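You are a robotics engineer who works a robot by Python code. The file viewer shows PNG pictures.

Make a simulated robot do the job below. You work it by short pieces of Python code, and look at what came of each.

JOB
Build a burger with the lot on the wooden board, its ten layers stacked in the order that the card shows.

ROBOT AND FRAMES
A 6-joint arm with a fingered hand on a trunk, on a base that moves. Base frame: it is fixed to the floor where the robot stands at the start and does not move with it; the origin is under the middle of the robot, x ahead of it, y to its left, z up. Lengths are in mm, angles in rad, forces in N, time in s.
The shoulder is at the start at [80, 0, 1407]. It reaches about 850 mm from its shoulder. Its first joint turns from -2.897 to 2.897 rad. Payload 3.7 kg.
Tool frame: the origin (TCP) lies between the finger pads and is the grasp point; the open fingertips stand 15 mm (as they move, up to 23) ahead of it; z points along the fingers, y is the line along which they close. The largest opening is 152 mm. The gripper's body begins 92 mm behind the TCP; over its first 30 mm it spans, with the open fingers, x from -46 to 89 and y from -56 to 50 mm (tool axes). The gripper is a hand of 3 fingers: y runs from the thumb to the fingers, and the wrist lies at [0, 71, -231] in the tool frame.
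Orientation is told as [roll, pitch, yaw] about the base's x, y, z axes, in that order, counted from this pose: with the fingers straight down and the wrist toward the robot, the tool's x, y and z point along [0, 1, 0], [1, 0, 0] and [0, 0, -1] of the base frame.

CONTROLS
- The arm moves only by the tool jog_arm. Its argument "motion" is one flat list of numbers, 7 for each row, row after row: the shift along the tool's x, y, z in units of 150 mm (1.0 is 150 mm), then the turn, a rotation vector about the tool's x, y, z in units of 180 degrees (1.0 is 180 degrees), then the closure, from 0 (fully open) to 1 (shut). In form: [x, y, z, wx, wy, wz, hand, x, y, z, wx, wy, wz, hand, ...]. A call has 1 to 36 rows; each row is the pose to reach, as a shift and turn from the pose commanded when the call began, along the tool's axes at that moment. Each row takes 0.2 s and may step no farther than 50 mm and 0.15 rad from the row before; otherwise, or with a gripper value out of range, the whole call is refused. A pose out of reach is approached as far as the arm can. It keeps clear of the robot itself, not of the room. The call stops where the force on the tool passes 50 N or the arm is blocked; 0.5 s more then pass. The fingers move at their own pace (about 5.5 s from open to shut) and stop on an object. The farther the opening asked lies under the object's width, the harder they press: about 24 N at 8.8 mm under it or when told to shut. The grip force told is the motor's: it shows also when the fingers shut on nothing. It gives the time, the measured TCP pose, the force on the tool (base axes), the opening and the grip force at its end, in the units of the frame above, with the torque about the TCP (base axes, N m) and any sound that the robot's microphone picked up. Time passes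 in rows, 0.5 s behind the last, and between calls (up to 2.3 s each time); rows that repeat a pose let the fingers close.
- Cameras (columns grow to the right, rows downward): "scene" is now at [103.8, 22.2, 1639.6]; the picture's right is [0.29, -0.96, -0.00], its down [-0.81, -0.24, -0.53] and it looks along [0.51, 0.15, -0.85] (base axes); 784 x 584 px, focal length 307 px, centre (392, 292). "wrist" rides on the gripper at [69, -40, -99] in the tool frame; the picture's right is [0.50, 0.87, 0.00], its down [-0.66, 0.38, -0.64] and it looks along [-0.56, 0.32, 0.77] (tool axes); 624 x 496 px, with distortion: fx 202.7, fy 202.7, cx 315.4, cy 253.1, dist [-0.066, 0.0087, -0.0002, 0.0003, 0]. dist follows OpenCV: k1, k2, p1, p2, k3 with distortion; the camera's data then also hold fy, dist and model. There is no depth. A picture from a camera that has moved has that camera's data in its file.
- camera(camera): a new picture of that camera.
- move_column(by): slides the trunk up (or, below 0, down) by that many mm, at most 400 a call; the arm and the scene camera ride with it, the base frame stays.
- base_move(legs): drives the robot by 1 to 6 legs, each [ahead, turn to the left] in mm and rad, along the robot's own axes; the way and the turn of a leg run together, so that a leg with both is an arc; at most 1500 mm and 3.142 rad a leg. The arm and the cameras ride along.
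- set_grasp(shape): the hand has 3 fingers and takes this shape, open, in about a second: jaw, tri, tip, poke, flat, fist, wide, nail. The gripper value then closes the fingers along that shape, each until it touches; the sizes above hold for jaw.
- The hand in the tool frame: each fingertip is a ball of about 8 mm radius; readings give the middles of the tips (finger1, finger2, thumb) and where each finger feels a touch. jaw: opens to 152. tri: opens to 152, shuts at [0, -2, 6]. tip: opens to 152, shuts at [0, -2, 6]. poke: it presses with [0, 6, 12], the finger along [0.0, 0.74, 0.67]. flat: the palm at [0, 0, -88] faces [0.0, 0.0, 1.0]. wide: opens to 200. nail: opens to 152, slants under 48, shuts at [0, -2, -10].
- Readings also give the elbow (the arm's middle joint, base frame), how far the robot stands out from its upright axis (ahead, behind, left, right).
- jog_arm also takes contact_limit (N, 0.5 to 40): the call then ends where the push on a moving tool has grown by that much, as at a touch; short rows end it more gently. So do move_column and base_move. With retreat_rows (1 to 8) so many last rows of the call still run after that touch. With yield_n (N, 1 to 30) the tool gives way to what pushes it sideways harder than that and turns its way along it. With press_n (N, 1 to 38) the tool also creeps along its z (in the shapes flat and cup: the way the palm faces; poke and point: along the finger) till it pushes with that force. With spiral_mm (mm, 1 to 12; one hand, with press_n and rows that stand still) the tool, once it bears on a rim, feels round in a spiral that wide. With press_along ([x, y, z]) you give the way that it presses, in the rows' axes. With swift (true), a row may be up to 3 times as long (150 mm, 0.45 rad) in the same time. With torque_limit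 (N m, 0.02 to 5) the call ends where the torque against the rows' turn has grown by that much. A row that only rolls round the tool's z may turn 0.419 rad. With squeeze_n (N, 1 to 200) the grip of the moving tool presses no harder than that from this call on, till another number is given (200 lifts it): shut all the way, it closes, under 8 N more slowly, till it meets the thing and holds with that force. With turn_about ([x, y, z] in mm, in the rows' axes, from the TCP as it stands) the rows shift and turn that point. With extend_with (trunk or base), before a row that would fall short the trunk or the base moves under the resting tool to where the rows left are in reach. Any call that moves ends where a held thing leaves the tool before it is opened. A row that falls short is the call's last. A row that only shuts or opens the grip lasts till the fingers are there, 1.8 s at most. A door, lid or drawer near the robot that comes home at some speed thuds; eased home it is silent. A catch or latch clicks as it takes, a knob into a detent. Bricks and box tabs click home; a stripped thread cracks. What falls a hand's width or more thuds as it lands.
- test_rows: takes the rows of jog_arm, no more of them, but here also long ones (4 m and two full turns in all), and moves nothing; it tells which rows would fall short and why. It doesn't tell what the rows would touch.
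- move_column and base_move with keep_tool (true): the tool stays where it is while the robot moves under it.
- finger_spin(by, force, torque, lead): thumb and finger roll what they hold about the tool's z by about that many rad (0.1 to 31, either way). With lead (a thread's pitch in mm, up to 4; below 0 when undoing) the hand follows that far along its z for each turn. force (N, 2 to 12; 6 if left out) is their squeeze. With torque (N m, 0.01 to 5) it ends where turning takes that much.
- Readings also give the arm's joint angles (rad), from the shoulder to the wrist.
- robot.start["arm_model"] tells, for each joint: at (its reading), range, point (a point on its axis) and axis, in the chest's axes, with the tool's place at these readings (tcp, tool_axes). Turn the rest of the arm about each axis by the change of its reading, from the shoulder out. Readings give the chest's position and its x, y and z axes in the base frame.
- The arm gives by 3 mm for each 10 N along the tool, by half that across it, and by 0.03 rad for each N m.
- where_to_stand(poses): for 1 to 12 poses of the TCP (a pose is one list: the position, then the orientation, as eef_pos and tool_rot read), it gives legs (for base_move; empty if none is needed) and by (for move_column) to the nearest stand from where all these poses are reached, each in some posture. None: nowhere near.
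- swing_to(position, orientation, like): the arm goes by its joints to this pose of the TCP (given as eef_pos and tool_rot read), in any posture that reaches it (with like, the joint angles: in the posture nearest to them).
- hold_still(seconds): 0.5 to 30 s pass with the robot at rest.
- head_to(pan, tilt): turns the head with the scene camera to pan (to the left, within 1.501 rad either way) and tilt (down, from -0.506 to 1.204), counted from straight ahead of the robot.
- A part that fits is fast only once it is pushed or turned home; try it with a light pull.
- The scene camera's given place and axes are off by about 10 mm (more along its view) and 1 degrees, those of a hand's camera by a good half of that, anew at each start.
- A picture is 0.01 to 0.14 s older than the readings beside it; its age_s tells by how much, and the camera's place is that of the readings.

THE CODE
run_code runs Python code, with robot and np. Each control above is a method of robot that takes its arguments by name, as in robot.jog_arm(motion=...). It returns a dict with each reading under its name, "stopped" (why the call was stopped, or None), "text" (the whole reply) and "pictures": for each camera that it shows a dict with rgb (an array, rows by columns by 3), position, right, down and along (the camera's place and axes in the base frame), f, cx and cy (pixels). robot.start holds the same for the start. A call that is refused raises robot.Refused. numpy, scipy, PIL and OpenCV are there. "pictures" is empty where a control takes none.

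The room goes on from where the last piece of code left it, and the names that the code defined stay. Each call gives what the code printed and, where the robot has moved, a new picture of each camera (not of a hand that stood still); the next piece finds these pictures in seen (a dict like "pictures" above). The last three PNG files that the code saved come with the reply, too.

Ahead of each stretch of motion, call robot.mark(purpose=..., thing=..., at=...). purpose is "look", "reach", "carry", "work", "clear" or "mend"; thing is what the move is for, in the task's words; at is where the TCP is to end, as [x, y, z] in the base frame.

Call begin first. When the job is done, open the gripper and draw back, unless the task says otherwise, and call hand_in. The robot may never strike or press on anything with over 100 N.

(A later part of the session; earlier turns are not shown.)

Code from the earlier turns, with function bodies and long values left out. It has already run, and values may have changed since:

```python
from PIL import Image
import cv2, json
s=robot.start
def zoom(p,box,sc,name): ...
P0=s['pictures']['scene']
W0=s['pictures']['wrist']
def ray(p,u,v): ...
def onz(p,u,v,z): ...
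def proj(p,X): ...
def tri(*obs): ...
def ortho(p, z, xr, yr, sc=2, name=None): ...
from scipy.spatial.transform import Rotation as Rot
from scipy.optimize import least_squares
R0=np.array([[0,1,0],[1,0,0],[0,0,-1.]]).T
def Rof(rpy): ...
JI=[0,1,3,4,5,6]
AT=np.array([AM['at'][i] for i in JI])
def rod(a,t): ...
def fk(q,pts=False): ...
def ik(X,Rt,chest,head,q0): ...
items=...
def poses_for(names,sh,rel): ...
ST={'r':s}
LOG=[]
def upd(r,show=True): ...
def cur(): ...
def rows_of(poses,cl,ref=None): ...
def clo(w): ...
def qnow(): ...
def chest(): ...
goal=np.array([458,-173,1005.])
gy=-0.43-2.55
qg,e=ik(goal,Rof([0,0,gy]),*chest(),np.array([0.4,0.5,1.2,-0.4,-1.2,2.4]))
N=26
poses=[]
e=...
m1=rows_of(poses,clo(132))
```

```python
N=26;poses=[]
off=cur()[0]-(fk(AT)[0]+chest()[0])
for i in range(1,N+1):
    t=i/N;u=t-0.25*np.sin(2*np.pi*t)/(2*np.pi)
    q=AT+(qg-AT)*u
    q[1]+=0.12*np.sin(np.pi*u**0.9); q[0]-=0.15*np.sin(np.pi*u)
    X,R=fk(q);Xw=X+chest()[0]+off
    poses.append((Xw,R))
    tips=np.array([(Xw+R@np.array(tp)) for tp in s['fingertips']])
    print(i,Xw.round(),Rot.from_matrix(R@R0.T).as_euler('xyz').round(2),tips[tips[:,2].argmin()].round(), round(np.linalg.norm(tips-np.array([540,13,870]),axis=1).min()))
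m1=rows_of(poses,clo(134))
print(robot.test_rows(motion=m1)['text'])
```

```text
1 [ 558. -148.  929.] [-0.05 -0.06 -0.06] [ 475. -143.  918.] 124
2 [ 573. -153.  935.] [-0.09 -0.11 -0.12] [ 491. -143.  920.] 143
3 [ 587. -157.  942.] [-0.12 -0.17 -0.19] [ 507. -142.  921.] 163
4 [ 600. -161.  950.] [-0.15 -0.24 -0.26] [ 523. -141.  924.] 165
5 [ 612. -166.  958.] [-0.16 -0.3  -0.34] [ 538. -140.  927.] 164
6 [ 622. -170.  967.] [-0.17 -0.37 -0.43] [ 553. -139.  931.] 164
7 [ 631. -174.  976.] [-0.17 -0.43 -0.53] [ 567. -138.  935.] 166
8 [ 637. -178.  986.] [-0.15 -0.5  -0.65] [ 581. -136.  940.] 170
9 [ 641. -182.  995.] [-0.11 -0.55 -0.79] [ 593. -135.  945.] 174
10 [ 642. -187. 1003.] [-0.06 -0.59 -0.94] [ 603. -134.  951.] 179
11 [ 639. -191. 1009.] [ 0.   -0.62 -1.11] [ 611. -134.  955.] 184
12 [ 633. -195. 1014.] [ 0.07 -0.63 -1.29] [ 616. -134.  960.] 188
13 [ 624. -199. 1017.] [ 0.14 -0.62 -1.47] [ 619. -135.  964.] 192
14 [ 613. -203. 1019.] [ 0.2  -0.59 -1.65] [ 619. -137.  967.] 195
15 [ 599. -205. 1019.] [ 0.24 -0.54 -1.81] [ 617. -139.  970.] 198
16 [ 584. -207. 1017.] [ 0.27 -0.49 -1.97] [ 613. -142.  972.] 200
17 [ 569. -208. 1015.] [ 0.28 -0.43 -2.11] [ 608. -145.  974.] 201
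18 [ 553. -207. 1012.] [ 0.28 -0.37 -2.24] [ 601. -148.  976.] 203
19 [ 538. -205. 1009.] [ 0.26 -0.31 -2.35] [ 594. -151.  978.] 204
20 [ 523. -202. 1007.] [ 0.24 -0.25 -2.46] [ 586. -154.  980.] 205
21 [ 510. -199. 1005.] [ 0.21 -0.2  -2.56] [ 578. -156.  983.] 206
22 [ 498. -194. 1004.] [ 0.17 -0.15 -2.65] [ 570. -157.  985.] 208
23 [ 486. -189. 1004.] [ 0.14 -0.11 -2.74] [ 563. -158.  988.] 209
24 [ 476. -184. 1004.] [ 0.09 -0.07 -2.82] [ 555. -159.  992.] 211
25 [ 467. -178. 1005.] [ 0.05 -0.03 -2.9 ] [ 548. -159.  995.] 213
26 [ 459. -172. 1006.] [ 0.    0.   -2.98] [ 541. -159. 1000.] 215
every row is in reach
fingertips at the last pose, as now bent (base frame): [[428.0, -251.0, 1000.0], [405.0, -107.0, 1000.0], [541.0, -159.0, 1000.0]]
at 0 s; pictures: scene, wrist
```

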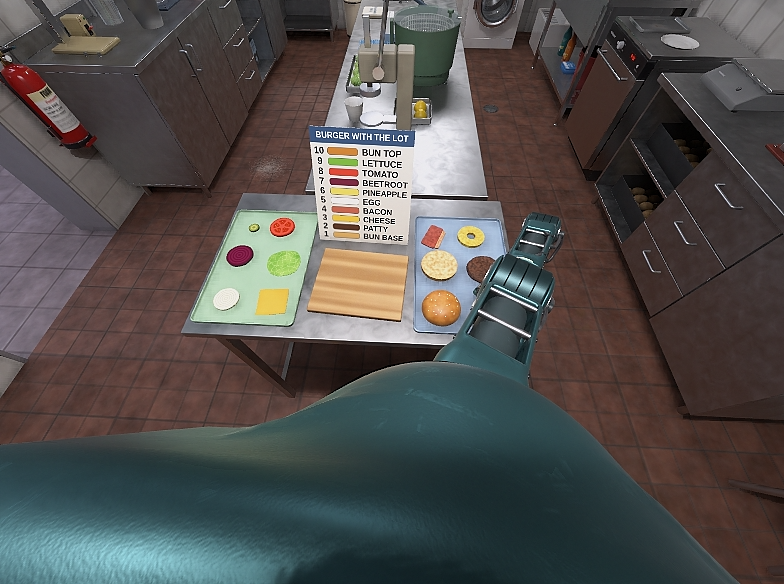

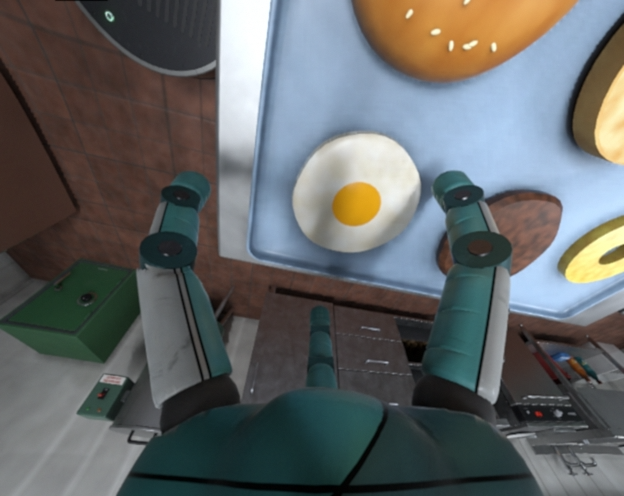

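```python
N=26;poses=[]
for i in range(1,N+1):
    t=i/N;u=t-0.25*np.sin(2*np.pi*t)/(2*np.pi)
    q=AT+(qg-AT)*u
    q[1]+=0.08*np.sin(np.pi*u**0.9); q[0]-=0.18*np.sin(np.pi*u); q[4]=AT[4]+0.01+(qg[4]-AT[4]-0.01)*u**2
    X,R=fk(q);Xw=X+chest()[0]+off
    poses.append((Xw,R))
print([round(min((X+R@np.array(tp))[2] for tp in s['fingertips'])) for X,R in poses])
m1=rows_of(poses,clo(134))
tt=robot.test_rows(motion=m1)['text'];print(tt)
if tt.startswith('every'):
    robot.mark(purpose='reach',thing='bun base',at=[459,-172,1006])
    r=upd(robot.jog_arm(motion=m1))
```

```text
[916, 916, 917, 918, 920, 921, 924, 926, 929, 932, 935, 938, 941, 944, 947, 950, 954, 957, 961, 966, 970, 975, 981, 987, 993, 1000]
every row is in reach
fingertips at the last pose, as now bent (base frame): [[428.0, -251.0, 1000.0], [405.0, -107.0, 1000.0], [541.0, -159.0, 1000.0]]
Traceback (most recent call last):
  File "code9", line 14, in <module>
    r=upd(robot.jog_arm(motion=m1))
          ~~~~~~~~~~~~~^^^^^^^^^^^
Refused: row 14 steps farther than a row can; nothing moved
at 0 s; pictures: scene, wrist
```

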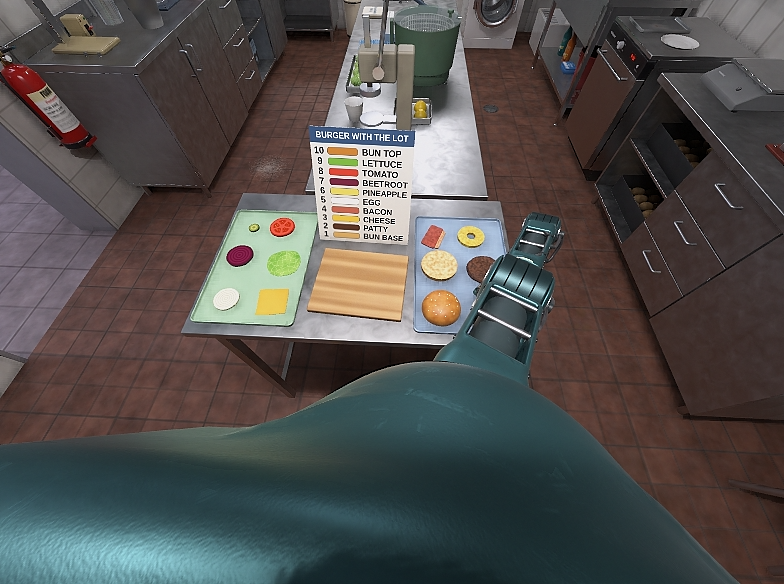

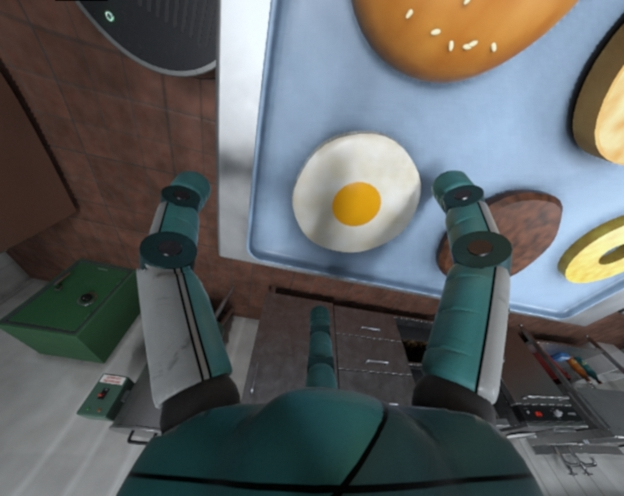

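```python
N=29;poses=[]
for i in range(1,N+1):
    t=i/N;u=t-0.25*np.sin(2*np.pi*t)/(2*np.pi)
    q=AT+(qg-AT)*u
    q[1]+=0.08*np.sin(np.pi*u**0.9); q[0]-=0.18*np.sin(np.pi*u); q[4]=AT[4]+0.01+(qg[4]-AT[4]-0.01)*u**2
    X,R=fk(q);Xw=X+chest()[0]+off
    poses.append((Xw,R))
m1=rows_of(poses,clo(134))
robot.mark(purpose='reach',thing='bun base',at=[459,-172,1006])
r=upd(robot.jog_arm(motion=m1))
print(list(r['pictures']))
```

```text
{'t': 6.3, 'stopped': None, 'eef_pos': [457.7, -171.6, 1005.8], 'tool_rot': [0.003, 0.0, -2.985], 'ft_force': [-0.7, 0.8, -0.4], 'torque': [-0.02, 0.0, 0.0], 'width': 130.7, 'grip_force': 0.0, 'fingertips': [[64.9, 37.4, 6.1], [-65.6, 36.8, 6.5], [-0.1, -74.7, 6.2]], 'joint angles': [0.538, 0.307, 0.0, 1.974, 0.426, -1.696, 2.63], 'chest position': [0.0, -0.5, 1405.8]}
   ["joints allow a turn about the tool's z of: [0.349, -0.698]"]
[]
at 6 s; pictures: scene, wrist
```

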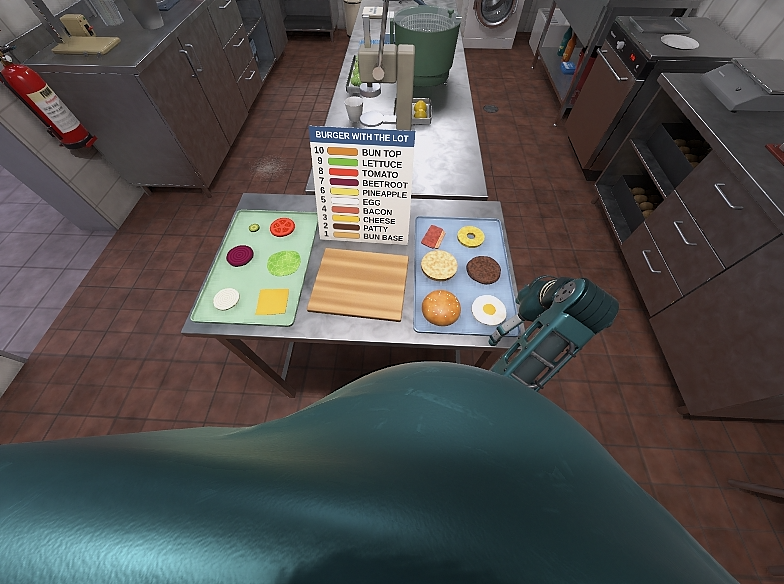

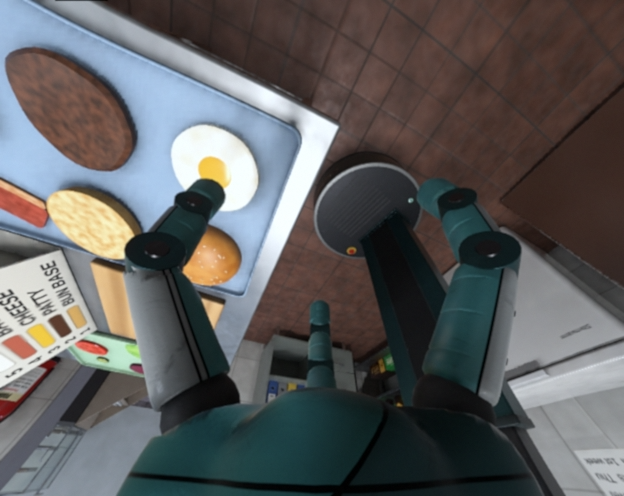

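```python
WP={0:(W0,s)};SP={0:P0}
def keep(k):
    WP[k]=(seen['wrist'],ST['r']);SP[k]=seen['scene'];return seen['wrist']
W1=keep(1)
for uv in[(362,243),(398,211)]: print(onz(W1,*uv,300).round())
print(tri((W0,220,256),(W1,338,125)), tri((W0,356.5,204),(W1,214,172)))
zoom(W1,(0,0,360,380),4,'a.png')
ortho(W1,868,(400,950),(-280,450),1.8,'b.png');
```

```text
[-57.  93. 300.]
[ -50. -132.  300.]
(array([ 480. , -226.7,  882.5]), [6.0, 6.0]) (array([ 551.8, -115.9,  898.4]), [4.9, 4.9])
at 6 s; pictures: a.png, b.png
```

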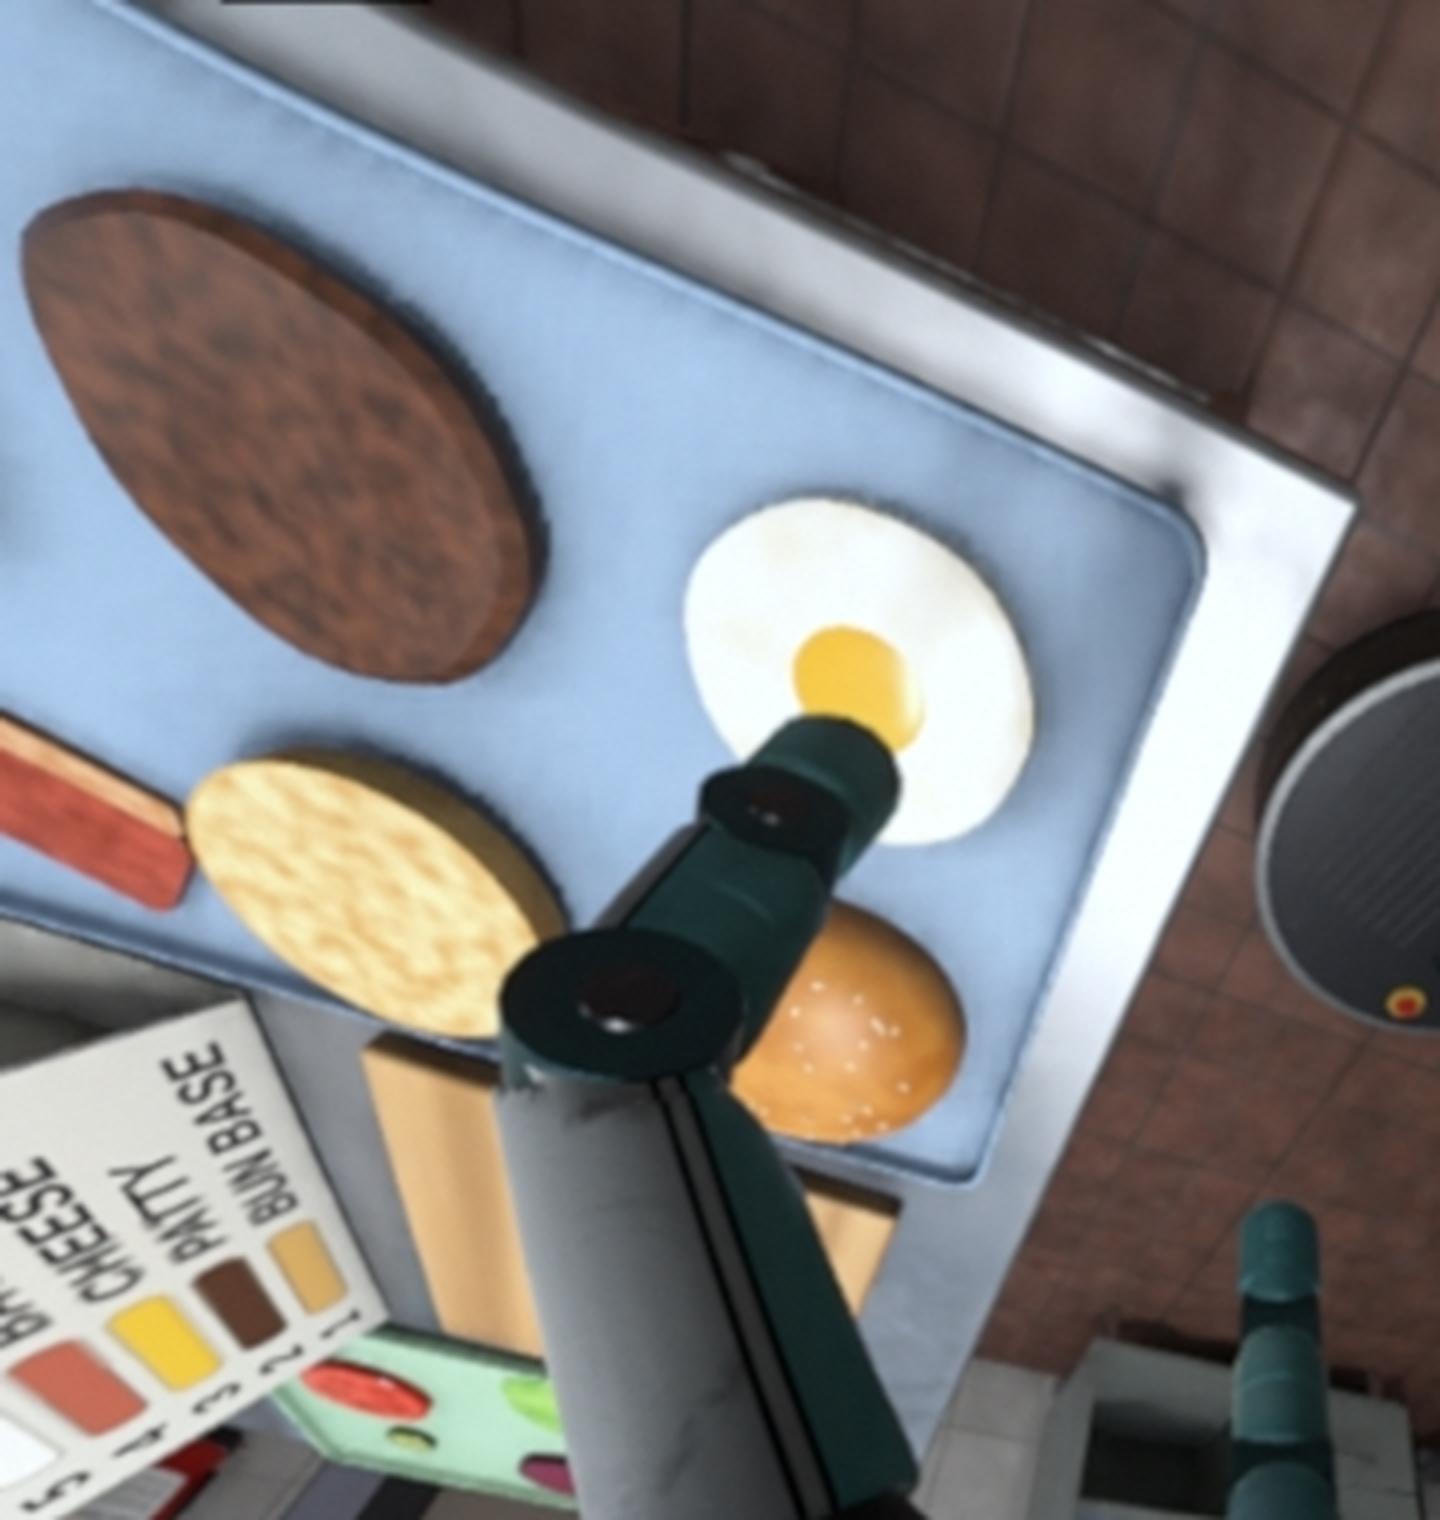

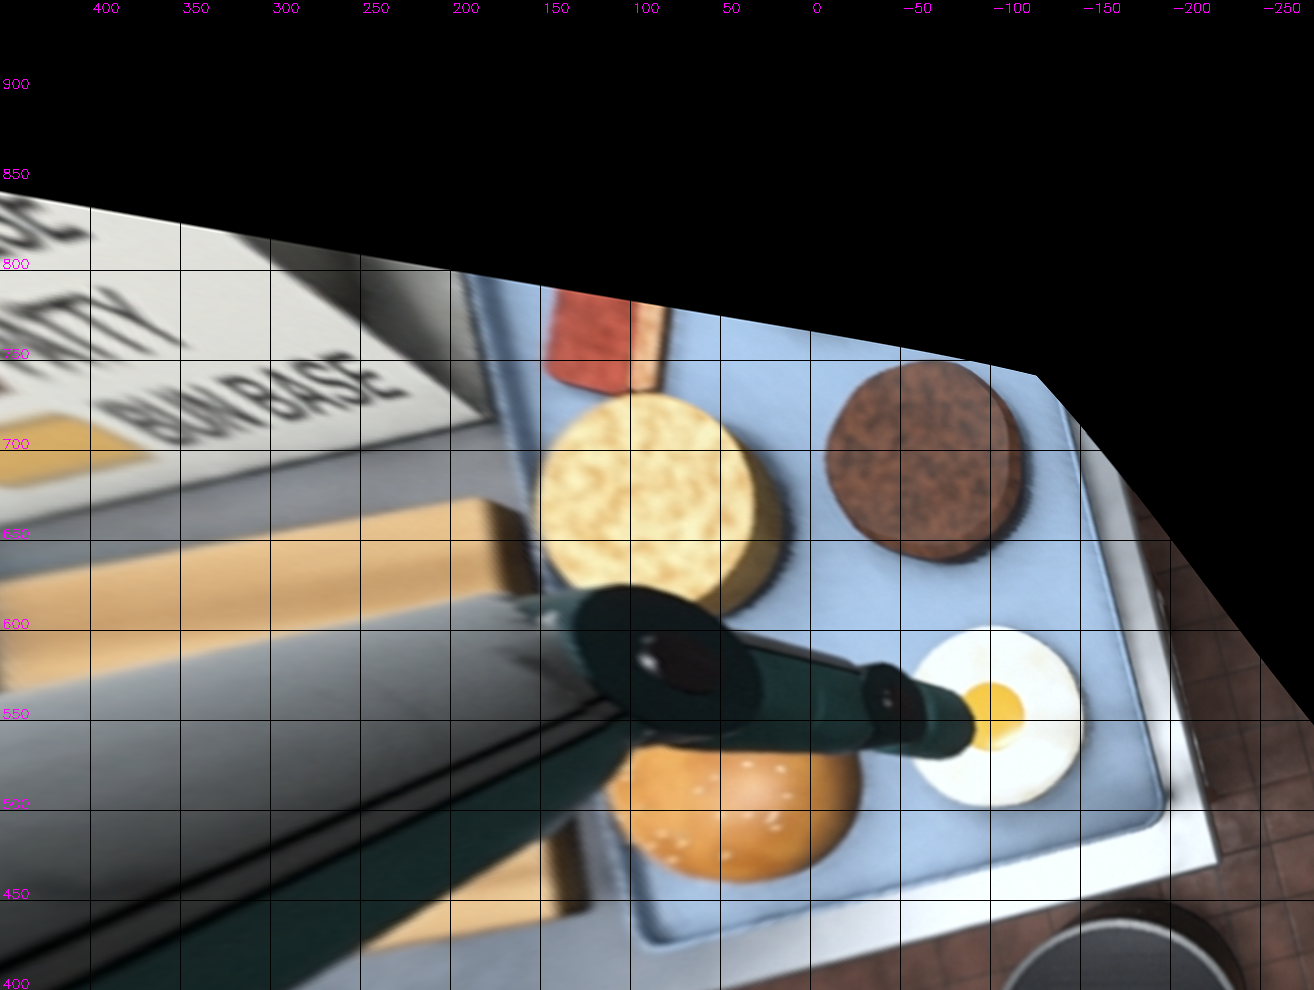

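```python
def crops(lst,name,h=14,sc=10,ncol=5):
    ims=[]
    for p,u,v in lst:
        M=np.array([[sc,0,-(u-0.5-h)*sc-0.5],[0,sc,-(v-0.5-h)*sc-0.5]],float)
        im=cv2.warpAffine(np.ascontiguousarray(p['rgb']),M,(2*h*sc,2*h*sc),flags=cv2.INTER_CUBIC)
        c=h*sc
        for a,b in(((c-14,c),(c-4,c)),((c+4,c),(c+14,c)),((c,c-14),(c,c-4)),((c,c+4),(c,c+14))): cv2.line(im,a,b,(255,0,255),1)
        cv2.putText(im,'%.1f,%.1f'%(u,v),(3,14),0,0.5,(255,0,0),1);im[-1]=255;im[:,-1]=255
        ims.append(im)
    while len(ims)%ncol: ims.append(np.zeros_like(ims[0]))
    Image.fromarray(np.vstack([np.hstack(ims[i:i+ncol]) for i in range(0,len(ims),ncol)])).save(name)
P1=SP[1]
crops([(W0,220,256),(W1,338.5,125.5),(W0,356.5,204),(W1,214.5,173),(P1,489.5,309),(W1,90.5,261),(P0,408.2,256.2),(W1,223.5,304.5),(P0,400.8,320),(W1,59.5,250),(P0,407.5,245),(W1,96,330),(P0,320.5,239),(W1,102.5,360),(P0,253.9,227.3),(W0,470,46),(W1,220,256.5),(P0,457,301),(W0,586,326),(P0,500.5,201.5)],'a.png')
zoom(W1,(100,150,540,450),3,'b.png')
```

```text
at 6 s; pictures: a.png, b.png
```

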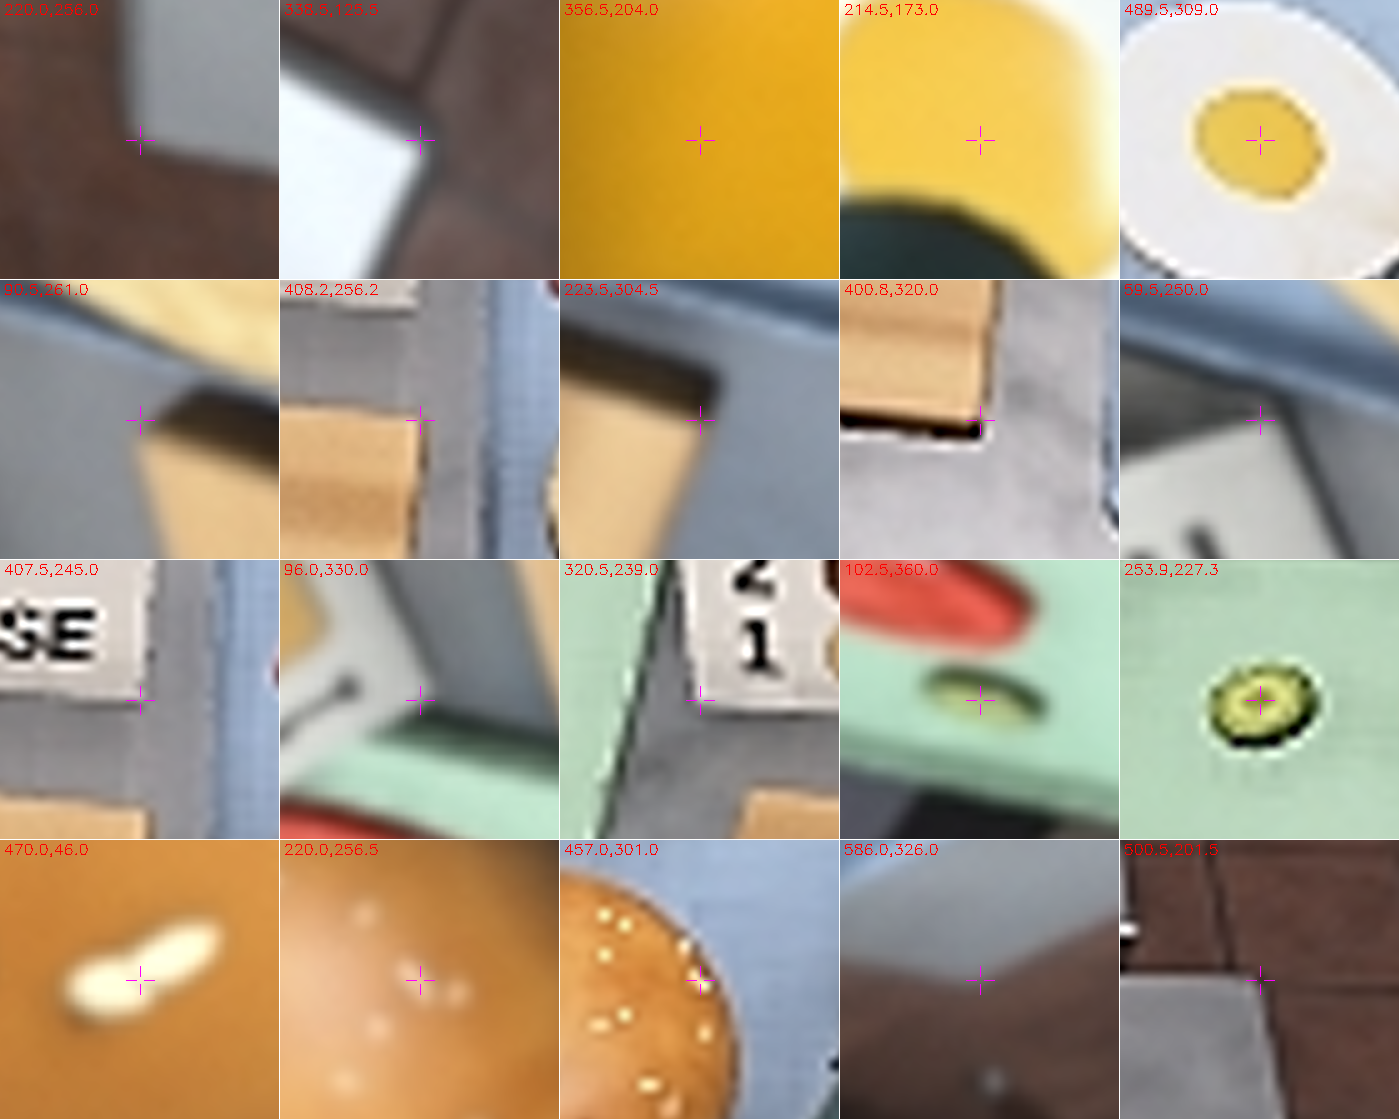

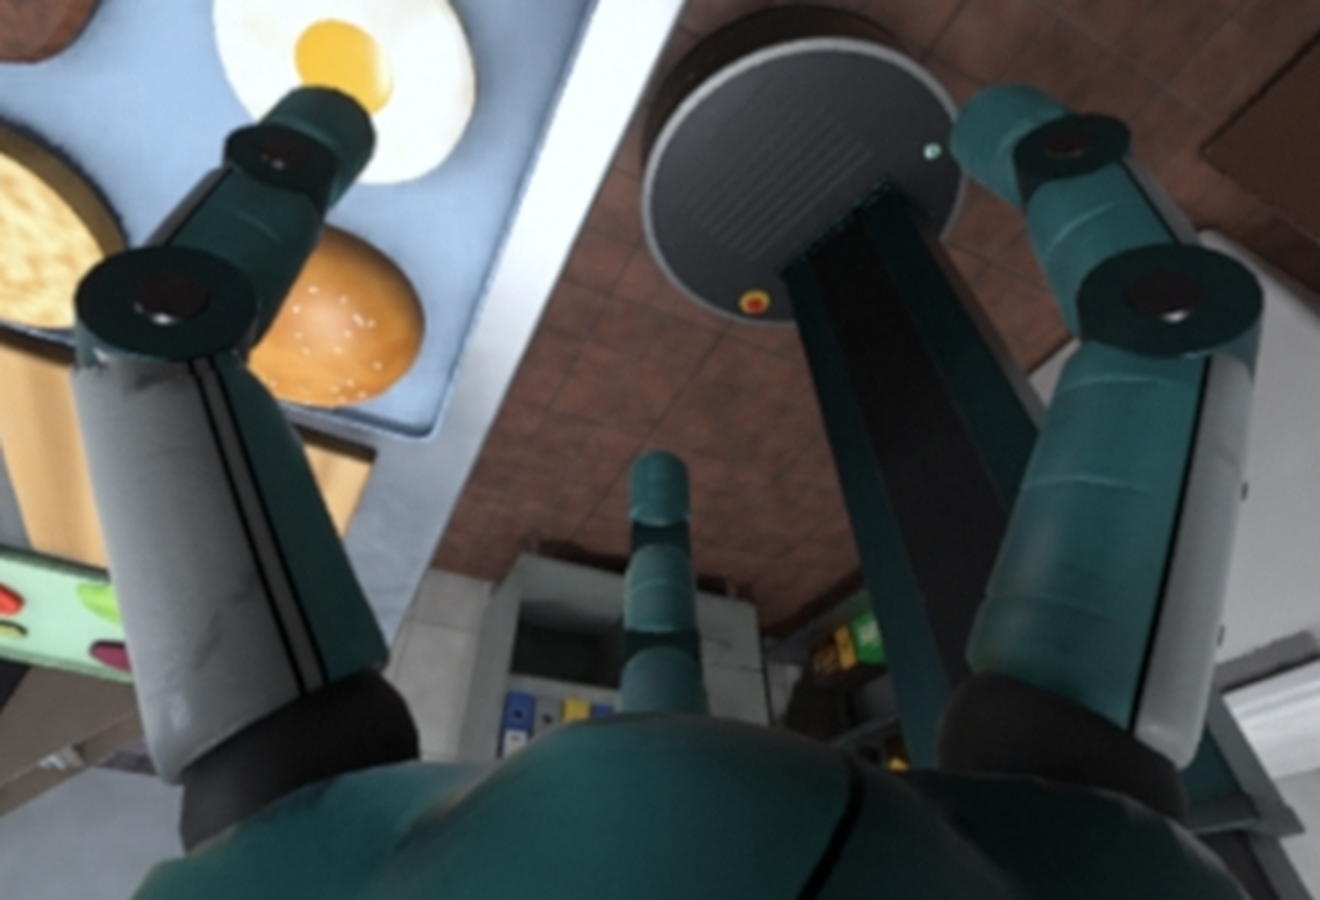

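```python
OBS={
'tabNR':[('w',0,218.8,256.8),('w',1,339.6,125.5)],
'yolk':[('w',0,356.5,204),('w',1,214.5,173),('s',1,489.5,309.3)],
'bFR':[('w',1,89.8,261.5),('s',0,408.3,255.8)],
'bNR':[('w',1,224.3,304.5),('s',0,401,320.3)],
'cBR':[('w',1,60.5,249.3),('s',0,407.7,245.3)],
'cBL':[('w',1,97.3,329.8),('s',0,320.3,239.7)],
'pick':[('w',1,102.3,360.4),('s',0,253.9,227.5)],
'seed':[('w',0,470.3,45.3),('w',1,219.3,256.6),('s',0,456.9,301.2)],
'seed2':[('w',0,494,47),('w',1,214.5,250),('s',0,455.4,297.6)],
'seed3':[('w',0,409.5,13.5),('w',1,225.7,271.7),('s',0,457.5,306.3)],
'tabFR':[('w',0,585.5,326.6),('s',0,500,201.3)],
'led':[('w',0,109.5,16),('w',1,410.7,200.7)],
}
def corr(p,c):
    R=np.c_[p['right'],p['down'],p['along']];q=dict(p)
    q['position']=np.array(p['position'])+R@c[:3]
    R2=R@Rot.from_rotvec(c[3:6]).as_matrix()
    q['right'],q['down'],q['along']=R2.T
    return q
def toolcam(p,r):
    R=Rof(r['tool_rot']);q=dict(p);q['position']=R.T@(p['position']-np.array(r['eef_pos']))
    for k in('right','down','along'):q[k]=R.T@p[k]
    return q
nm=np.array([0.5,0.8660254,0]);MIR=np.eye(3)-2*np.outer(nm,nm)
SYM=[((193.7,201),(456.7,198.3)),((155,250.7),(489.7,249.7))]
CW=np.zeros(6);CS=np.zeros(6)
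SAMEZ=[('tabNR','tabFR'),('bFR','bNR'),('cBR','cBL')]
FIXZ={}
def getp(c,k): return WP[k][0] if c=='w' else SP[k]
def BA(show=True):
    global CW,CS,PTS
    names=list(OBS)
    X0=[tri(*[(corr(getp(c,k),CW if c=='w' else CS),u,v) for c,k,u,v in OBS[n]])[0] for n in names]
    TC=toolcam(*WP[1])
    def f(x):
        cw,cs=x[:6],x[6:12];P=x[18:].reshape(-1,3);res=[]
        cams={}
        for n,X in zip(names,P):
            for c,k,u,v in OBS[n]:
                if (c,k) not in cams: cams[c,k]=corr(getp(c,k),cw if c=='w' else cs)
                res+=list((proj(cams[c,k],X)[0]-[u,v])/0.6)
        tc=corr(TC,cw)
        for (a,b),X in zip(SYM,x[12:18].reshape(2,3)):
            res+=list((proj(tc,X)[0]-a)/1.2)+list((proj(tc,MIR@X)[0]-b)/1.2)
        res.append((proj(tc,np.array([-65.2,37.6,6.5]))[0][0]-320)/1.0)
        for a,b in SAMEZ: res.append((P[names.index(a)][2]-P[names.index(b)][2])/0.5)
        for a,z in FIXZ.items(): res.append((P[names.index(a)][2]-z)/0.7)
        return np.r_[res,cw[:3]/4,cw[3:]/0.012,cs[:3]/10,cs[3:]/0.017]
    o=least_squares(f,np.r_[CW,CS,8,-75,-20,8,-75,-50,np.ravel(X0)],x_scale='jac',loss='soft_l1',f_scale=2)
    CW,CS=o.x[:6],o.x[6:12];PTS=dict(zip(names,o.x[18:].reshape(-1,3)))
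    sd=np.sqrt(np.diag(np.linalg.inv(o.jac.T@o.jac)))
    print('CW',CW[:3].round(1),np.degrees(CW[3:]).round(2),'CS',CS[:3].round(1),np.degrees(CS[3:]).round(2),'rms',np.sqrt(np.mean(o.fun**2)).round(2))
    if show:
        i=0
        for j,n in enumerate(names):
            m=2*len(OBS[n]);print(n,PTS[n].round(1),sd[18+3*j:21+3*j].round(1),(o.fun[i:i+m]*0.6).round(1));i+=m
        print(o.fun[i:].round(1))
BA()
def W(k): return corr(WP[k][0],CW)
def S(k): return corr(SP[k],CS)
```

```text
CW [-7.5 -3.3 -7.4] [-0.84 -0.75  0.19] CS [46.9 12.7  2.6] [-0.17 -2.32  1.01] rms 5.51
tabNR [ 480.1 -225.3  886.6] [1.9 2.  6.2] [8.1 0.2 2.4 0.8]
yolk [ 550.1 -117.5  896.4] [1.8 1.  6.4] [ 1.   0.6 10.   0.  -4.1  0.3]
bFR [666.3 128.7 907.6] [3.7 5.5 7.2] [ 0.2  0.1  0.2 -0.5]
bNR [460.7  92.6 907.6] [2.1 4.9 7.2] [ 0.9 -0.2 -0.3 -3.1]
cBR [712.1 143.2 899.5] [4.3 5.6 7.5] [ 0.2  0.1  0.2 -0.6]
cBL [660.6 418.1 899.5] [4.5 9.7 7.5] [ 0.1 -0.1 -0.  -0.2]
pick [647.7 653.  901.9] [ 5.3 13.6  8.7] [-0.3  0.  -0.1  0.5]
seed [525.6 -41.1 945.4] [1.8 3.  6.5] [ -0.3  -0.2 -15.7  -0.    1.    0.2]
seed2 [536.9 -33.4 935.9] [2.1 3.3 6.6] [ -0.3  -0.1 -19.    0.4  -0.2   1.4]
seed3 [502.7 -51.2 961.7] [1.4 2.8 6.4] [-0.2 -0.2 -4.5 -0.4  3.6  0.5]
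tabFR [ 990.1 -103.7  886.5] [10.7  2.7  6.2] [-0.1  0.3 -0.7  0. ]
led [  -4.4 -185.1  353.4] [23.   4.  33.1] [-0.4 -0.  -0.6 -1.2]
[-0.  -0.6 -0.   0.6 -0.  -0.   0.   0.   5.7  0.1 -0.1 -0.  -1.9 -0.8
 -1.8 -1.2 -1.1  0.3  4.7  1.3  0.3 -0.2 -2.4  1. ]
at 6 s; pictures: none, as the robot has not moved
```

```python
for k in(0,1):
    t=toolcam(*WP[k]);print(t['position'].round(1),t['right'].round(3),t['along'].round(3),WP[k][0]['age_s'])
for n in('seed','seed2','seed3'): OBS[n]=[o for o in OBS[n] if o[:2]!=('w',1)]
CW=np.zeros(6);CS=np.zeros(6)
BA()
```

```text
[  67.7  -40.  -100.1] [0.499 0.866 0.   ] [-0.558  0.321  0.765] 0.023
[  70.4  -40.  -100.2] [0.5   0.866 0.001] [-0.559  0.322  0.764] 0.035
CW [-2.4 -3.1 -4.2] [ 0.14 -0.54  0.34] CS [-0.8  8.2  3.1] [-0.62 -0.09  0.19] rms 0.74
tabNR [ 477.7 -229.4  878.4] [0.6 1.1 5.2] [-0. -0. -0. -0.]
yolk [ 555.1 -115.3  890.9] [1.1 0.6 5.4] [-0.1  0.1  0.1 -0.1 -0.8 -0.3]
bFR [670.6 143.6 889.1] [2.9 4.1 6. ] [-0.1  0.  -0.   0.2]
bNR [454.8 105.6 889.1] [1.6 3.7 5.9] [ 0. -0. -0. -0.]
cBR [718.4 157.8 881.2] [3.4 4.5 6.4] [ 0.1  0.   0.1 -0.2]
cBL [660.7 432.3 881.2] [4.  7.8 6.4] [ 0.1 -0.   0.  -0.1]
pick [645.2 662.4 882.2] [ 4.9 11.4  7.6] [-0.1  0.  -0.   0.1]
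seed [544.5 -25.6 910.7] [2.2 2.3 7.1] [-0.1 -0.  -0.1 -0.6]
seed2 [554.1 -20.1 909.7] [2.4 2.5 6.9] [-0.  -0.   0.  -0.3]
seed3 [515.6 -33.6 914.8] [1.1 2.2 7.4] [ 0.2 -0.   0.6  3.3]
tabFR [1004.3 -100.4  878.4] [7.6 2.4 5.2] [ 0.  -0.   0.2  0.1]
led [ -94.1 -191.4  225.6] [24.5  4.1 35. ] [0. 0. 0. 0.]
[-0.  -0.4 -0.   0.4  0.   0.3 -0.  -0.3 -0.4  0.  -0.  -0.  -0.6 -0.8
 -1.   0.2 -0.8  0.5 -0.1  0.8  0.3 -0.6 -0.1  0.2]
at 6 s; pictures: none, as the robot has not moved
```

```python
del OBS['seed3'];BA(False)
ortho(S(1),885,(300,950),(-250,720),1.6,'a.png');
print(tri((S(1),439.3,264.8),(W(1),97,227)))
```

```text
CW [-2.7 -2.9 -3.8] [ 0.15 -0.48  0.3 ] CS [-5.   4.   4.2] [-0.88  0.11  0.18] rms 0.3
(array([657.9,  46.5, 896.6]), [0.8, 0.8])
at 6 s; pictures: a.png
```

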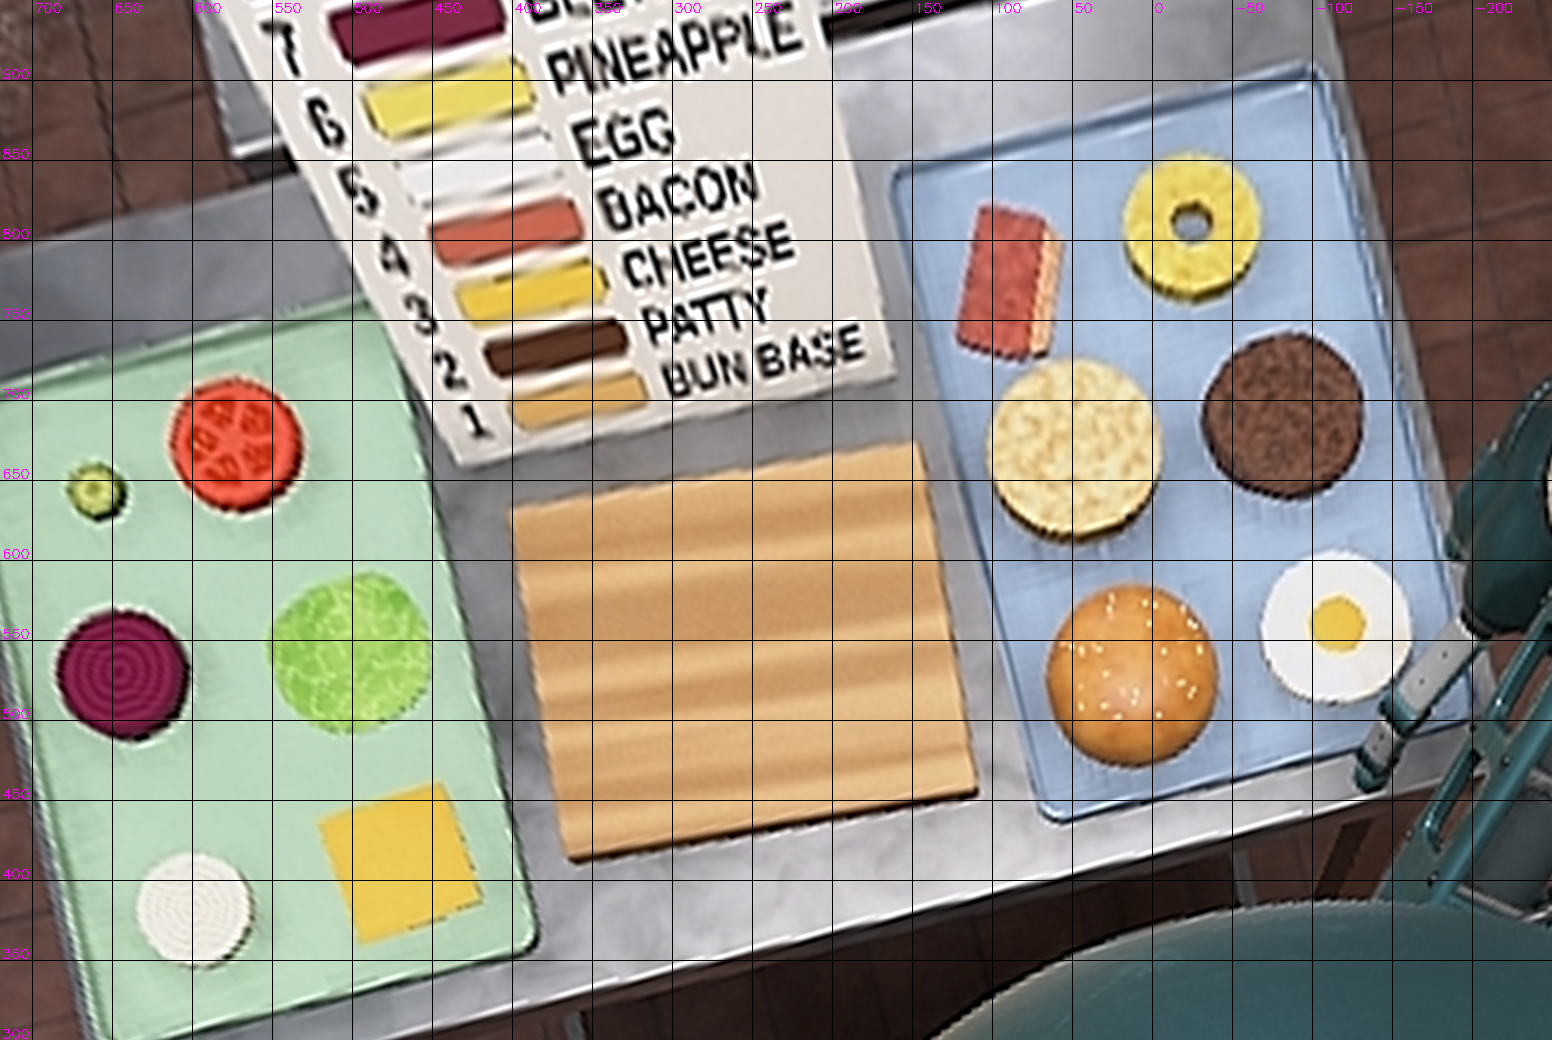

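```python
robot.mark(purpose='reach',thing='bun base',at=[658,50,1006])
r=upd(robot.base_move(legs=[[175,0.395]]))
print(r['robot x, y, heading'],r['chest axes'])
```

```text
{'t': 8.5, 'stopped': None, 'eef_pos': [658.7, 51.0, 1006.3], 'tool_rot': [0.0, 0.0, -2.586], 'ft_force': [0.3, -0.6, 0.5], 'torque': [-0.05, -0.02, 0.02], 'width': 130.7, 'grip_force': 0.0, 'fingertips': [[64.9, 37.4, 6.1], [-65.6, 36.8, 6.5], [-0.1, -74.7, 6.2]], 'joint angles': [0.538, 0.309, 0.0, 1.972, 0.429, -1.696, 2.63], 'chest position': [170.3, 32.9, 1406.2]}
[171.9, 36.3, 0.399] [[0.9221, 0.3869, 0.0006], [-0.3869, 0.9221, 0.0002], [-0.0005, -0.0004, 1.0]]
at 9 s; pictures: scene, wrist
```

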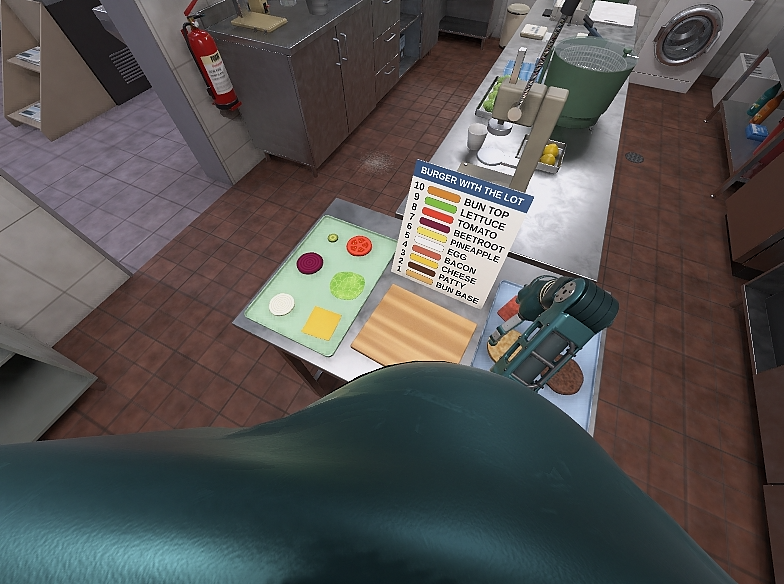

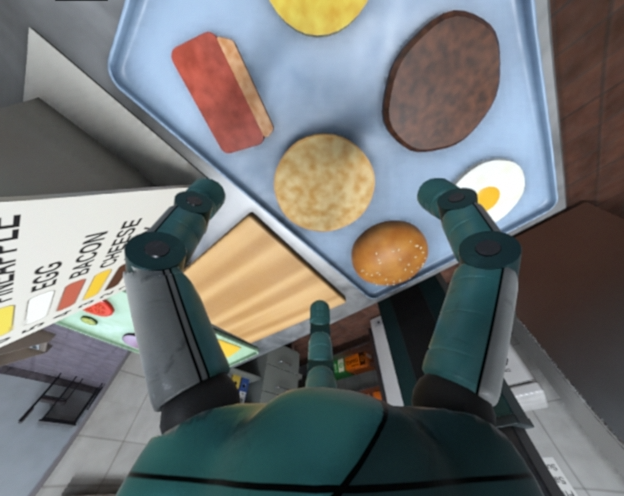

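```python
W2=keep(2);P2=SP[2]
crops([(W2,566,208),(W2,488,197.5),(W2,252,213),(W2,345.5,300),(W2,89,320.5),(P2,476.5,323),(P2,392,283),(P2,351,345.5),(P2,332.5,237.5),(P0,325.7,248),(P0,307.7,310),(P2,232,323),(P0,181.5,332.5),(P2,336,197),(P0,243.5,193),(W2,260,354),(P2,478,310),(P2,391,274),(P2,417,159),(P0,309,126),(P2,534,196),(P0,415,131),(W2,404,237),(W1,42,227),(W2,226,153)],'a.png')
zoom(W2,(150,0,550,320),4,'b.png')
```

```text
at 9 s; pictures: a.png, b.png
```

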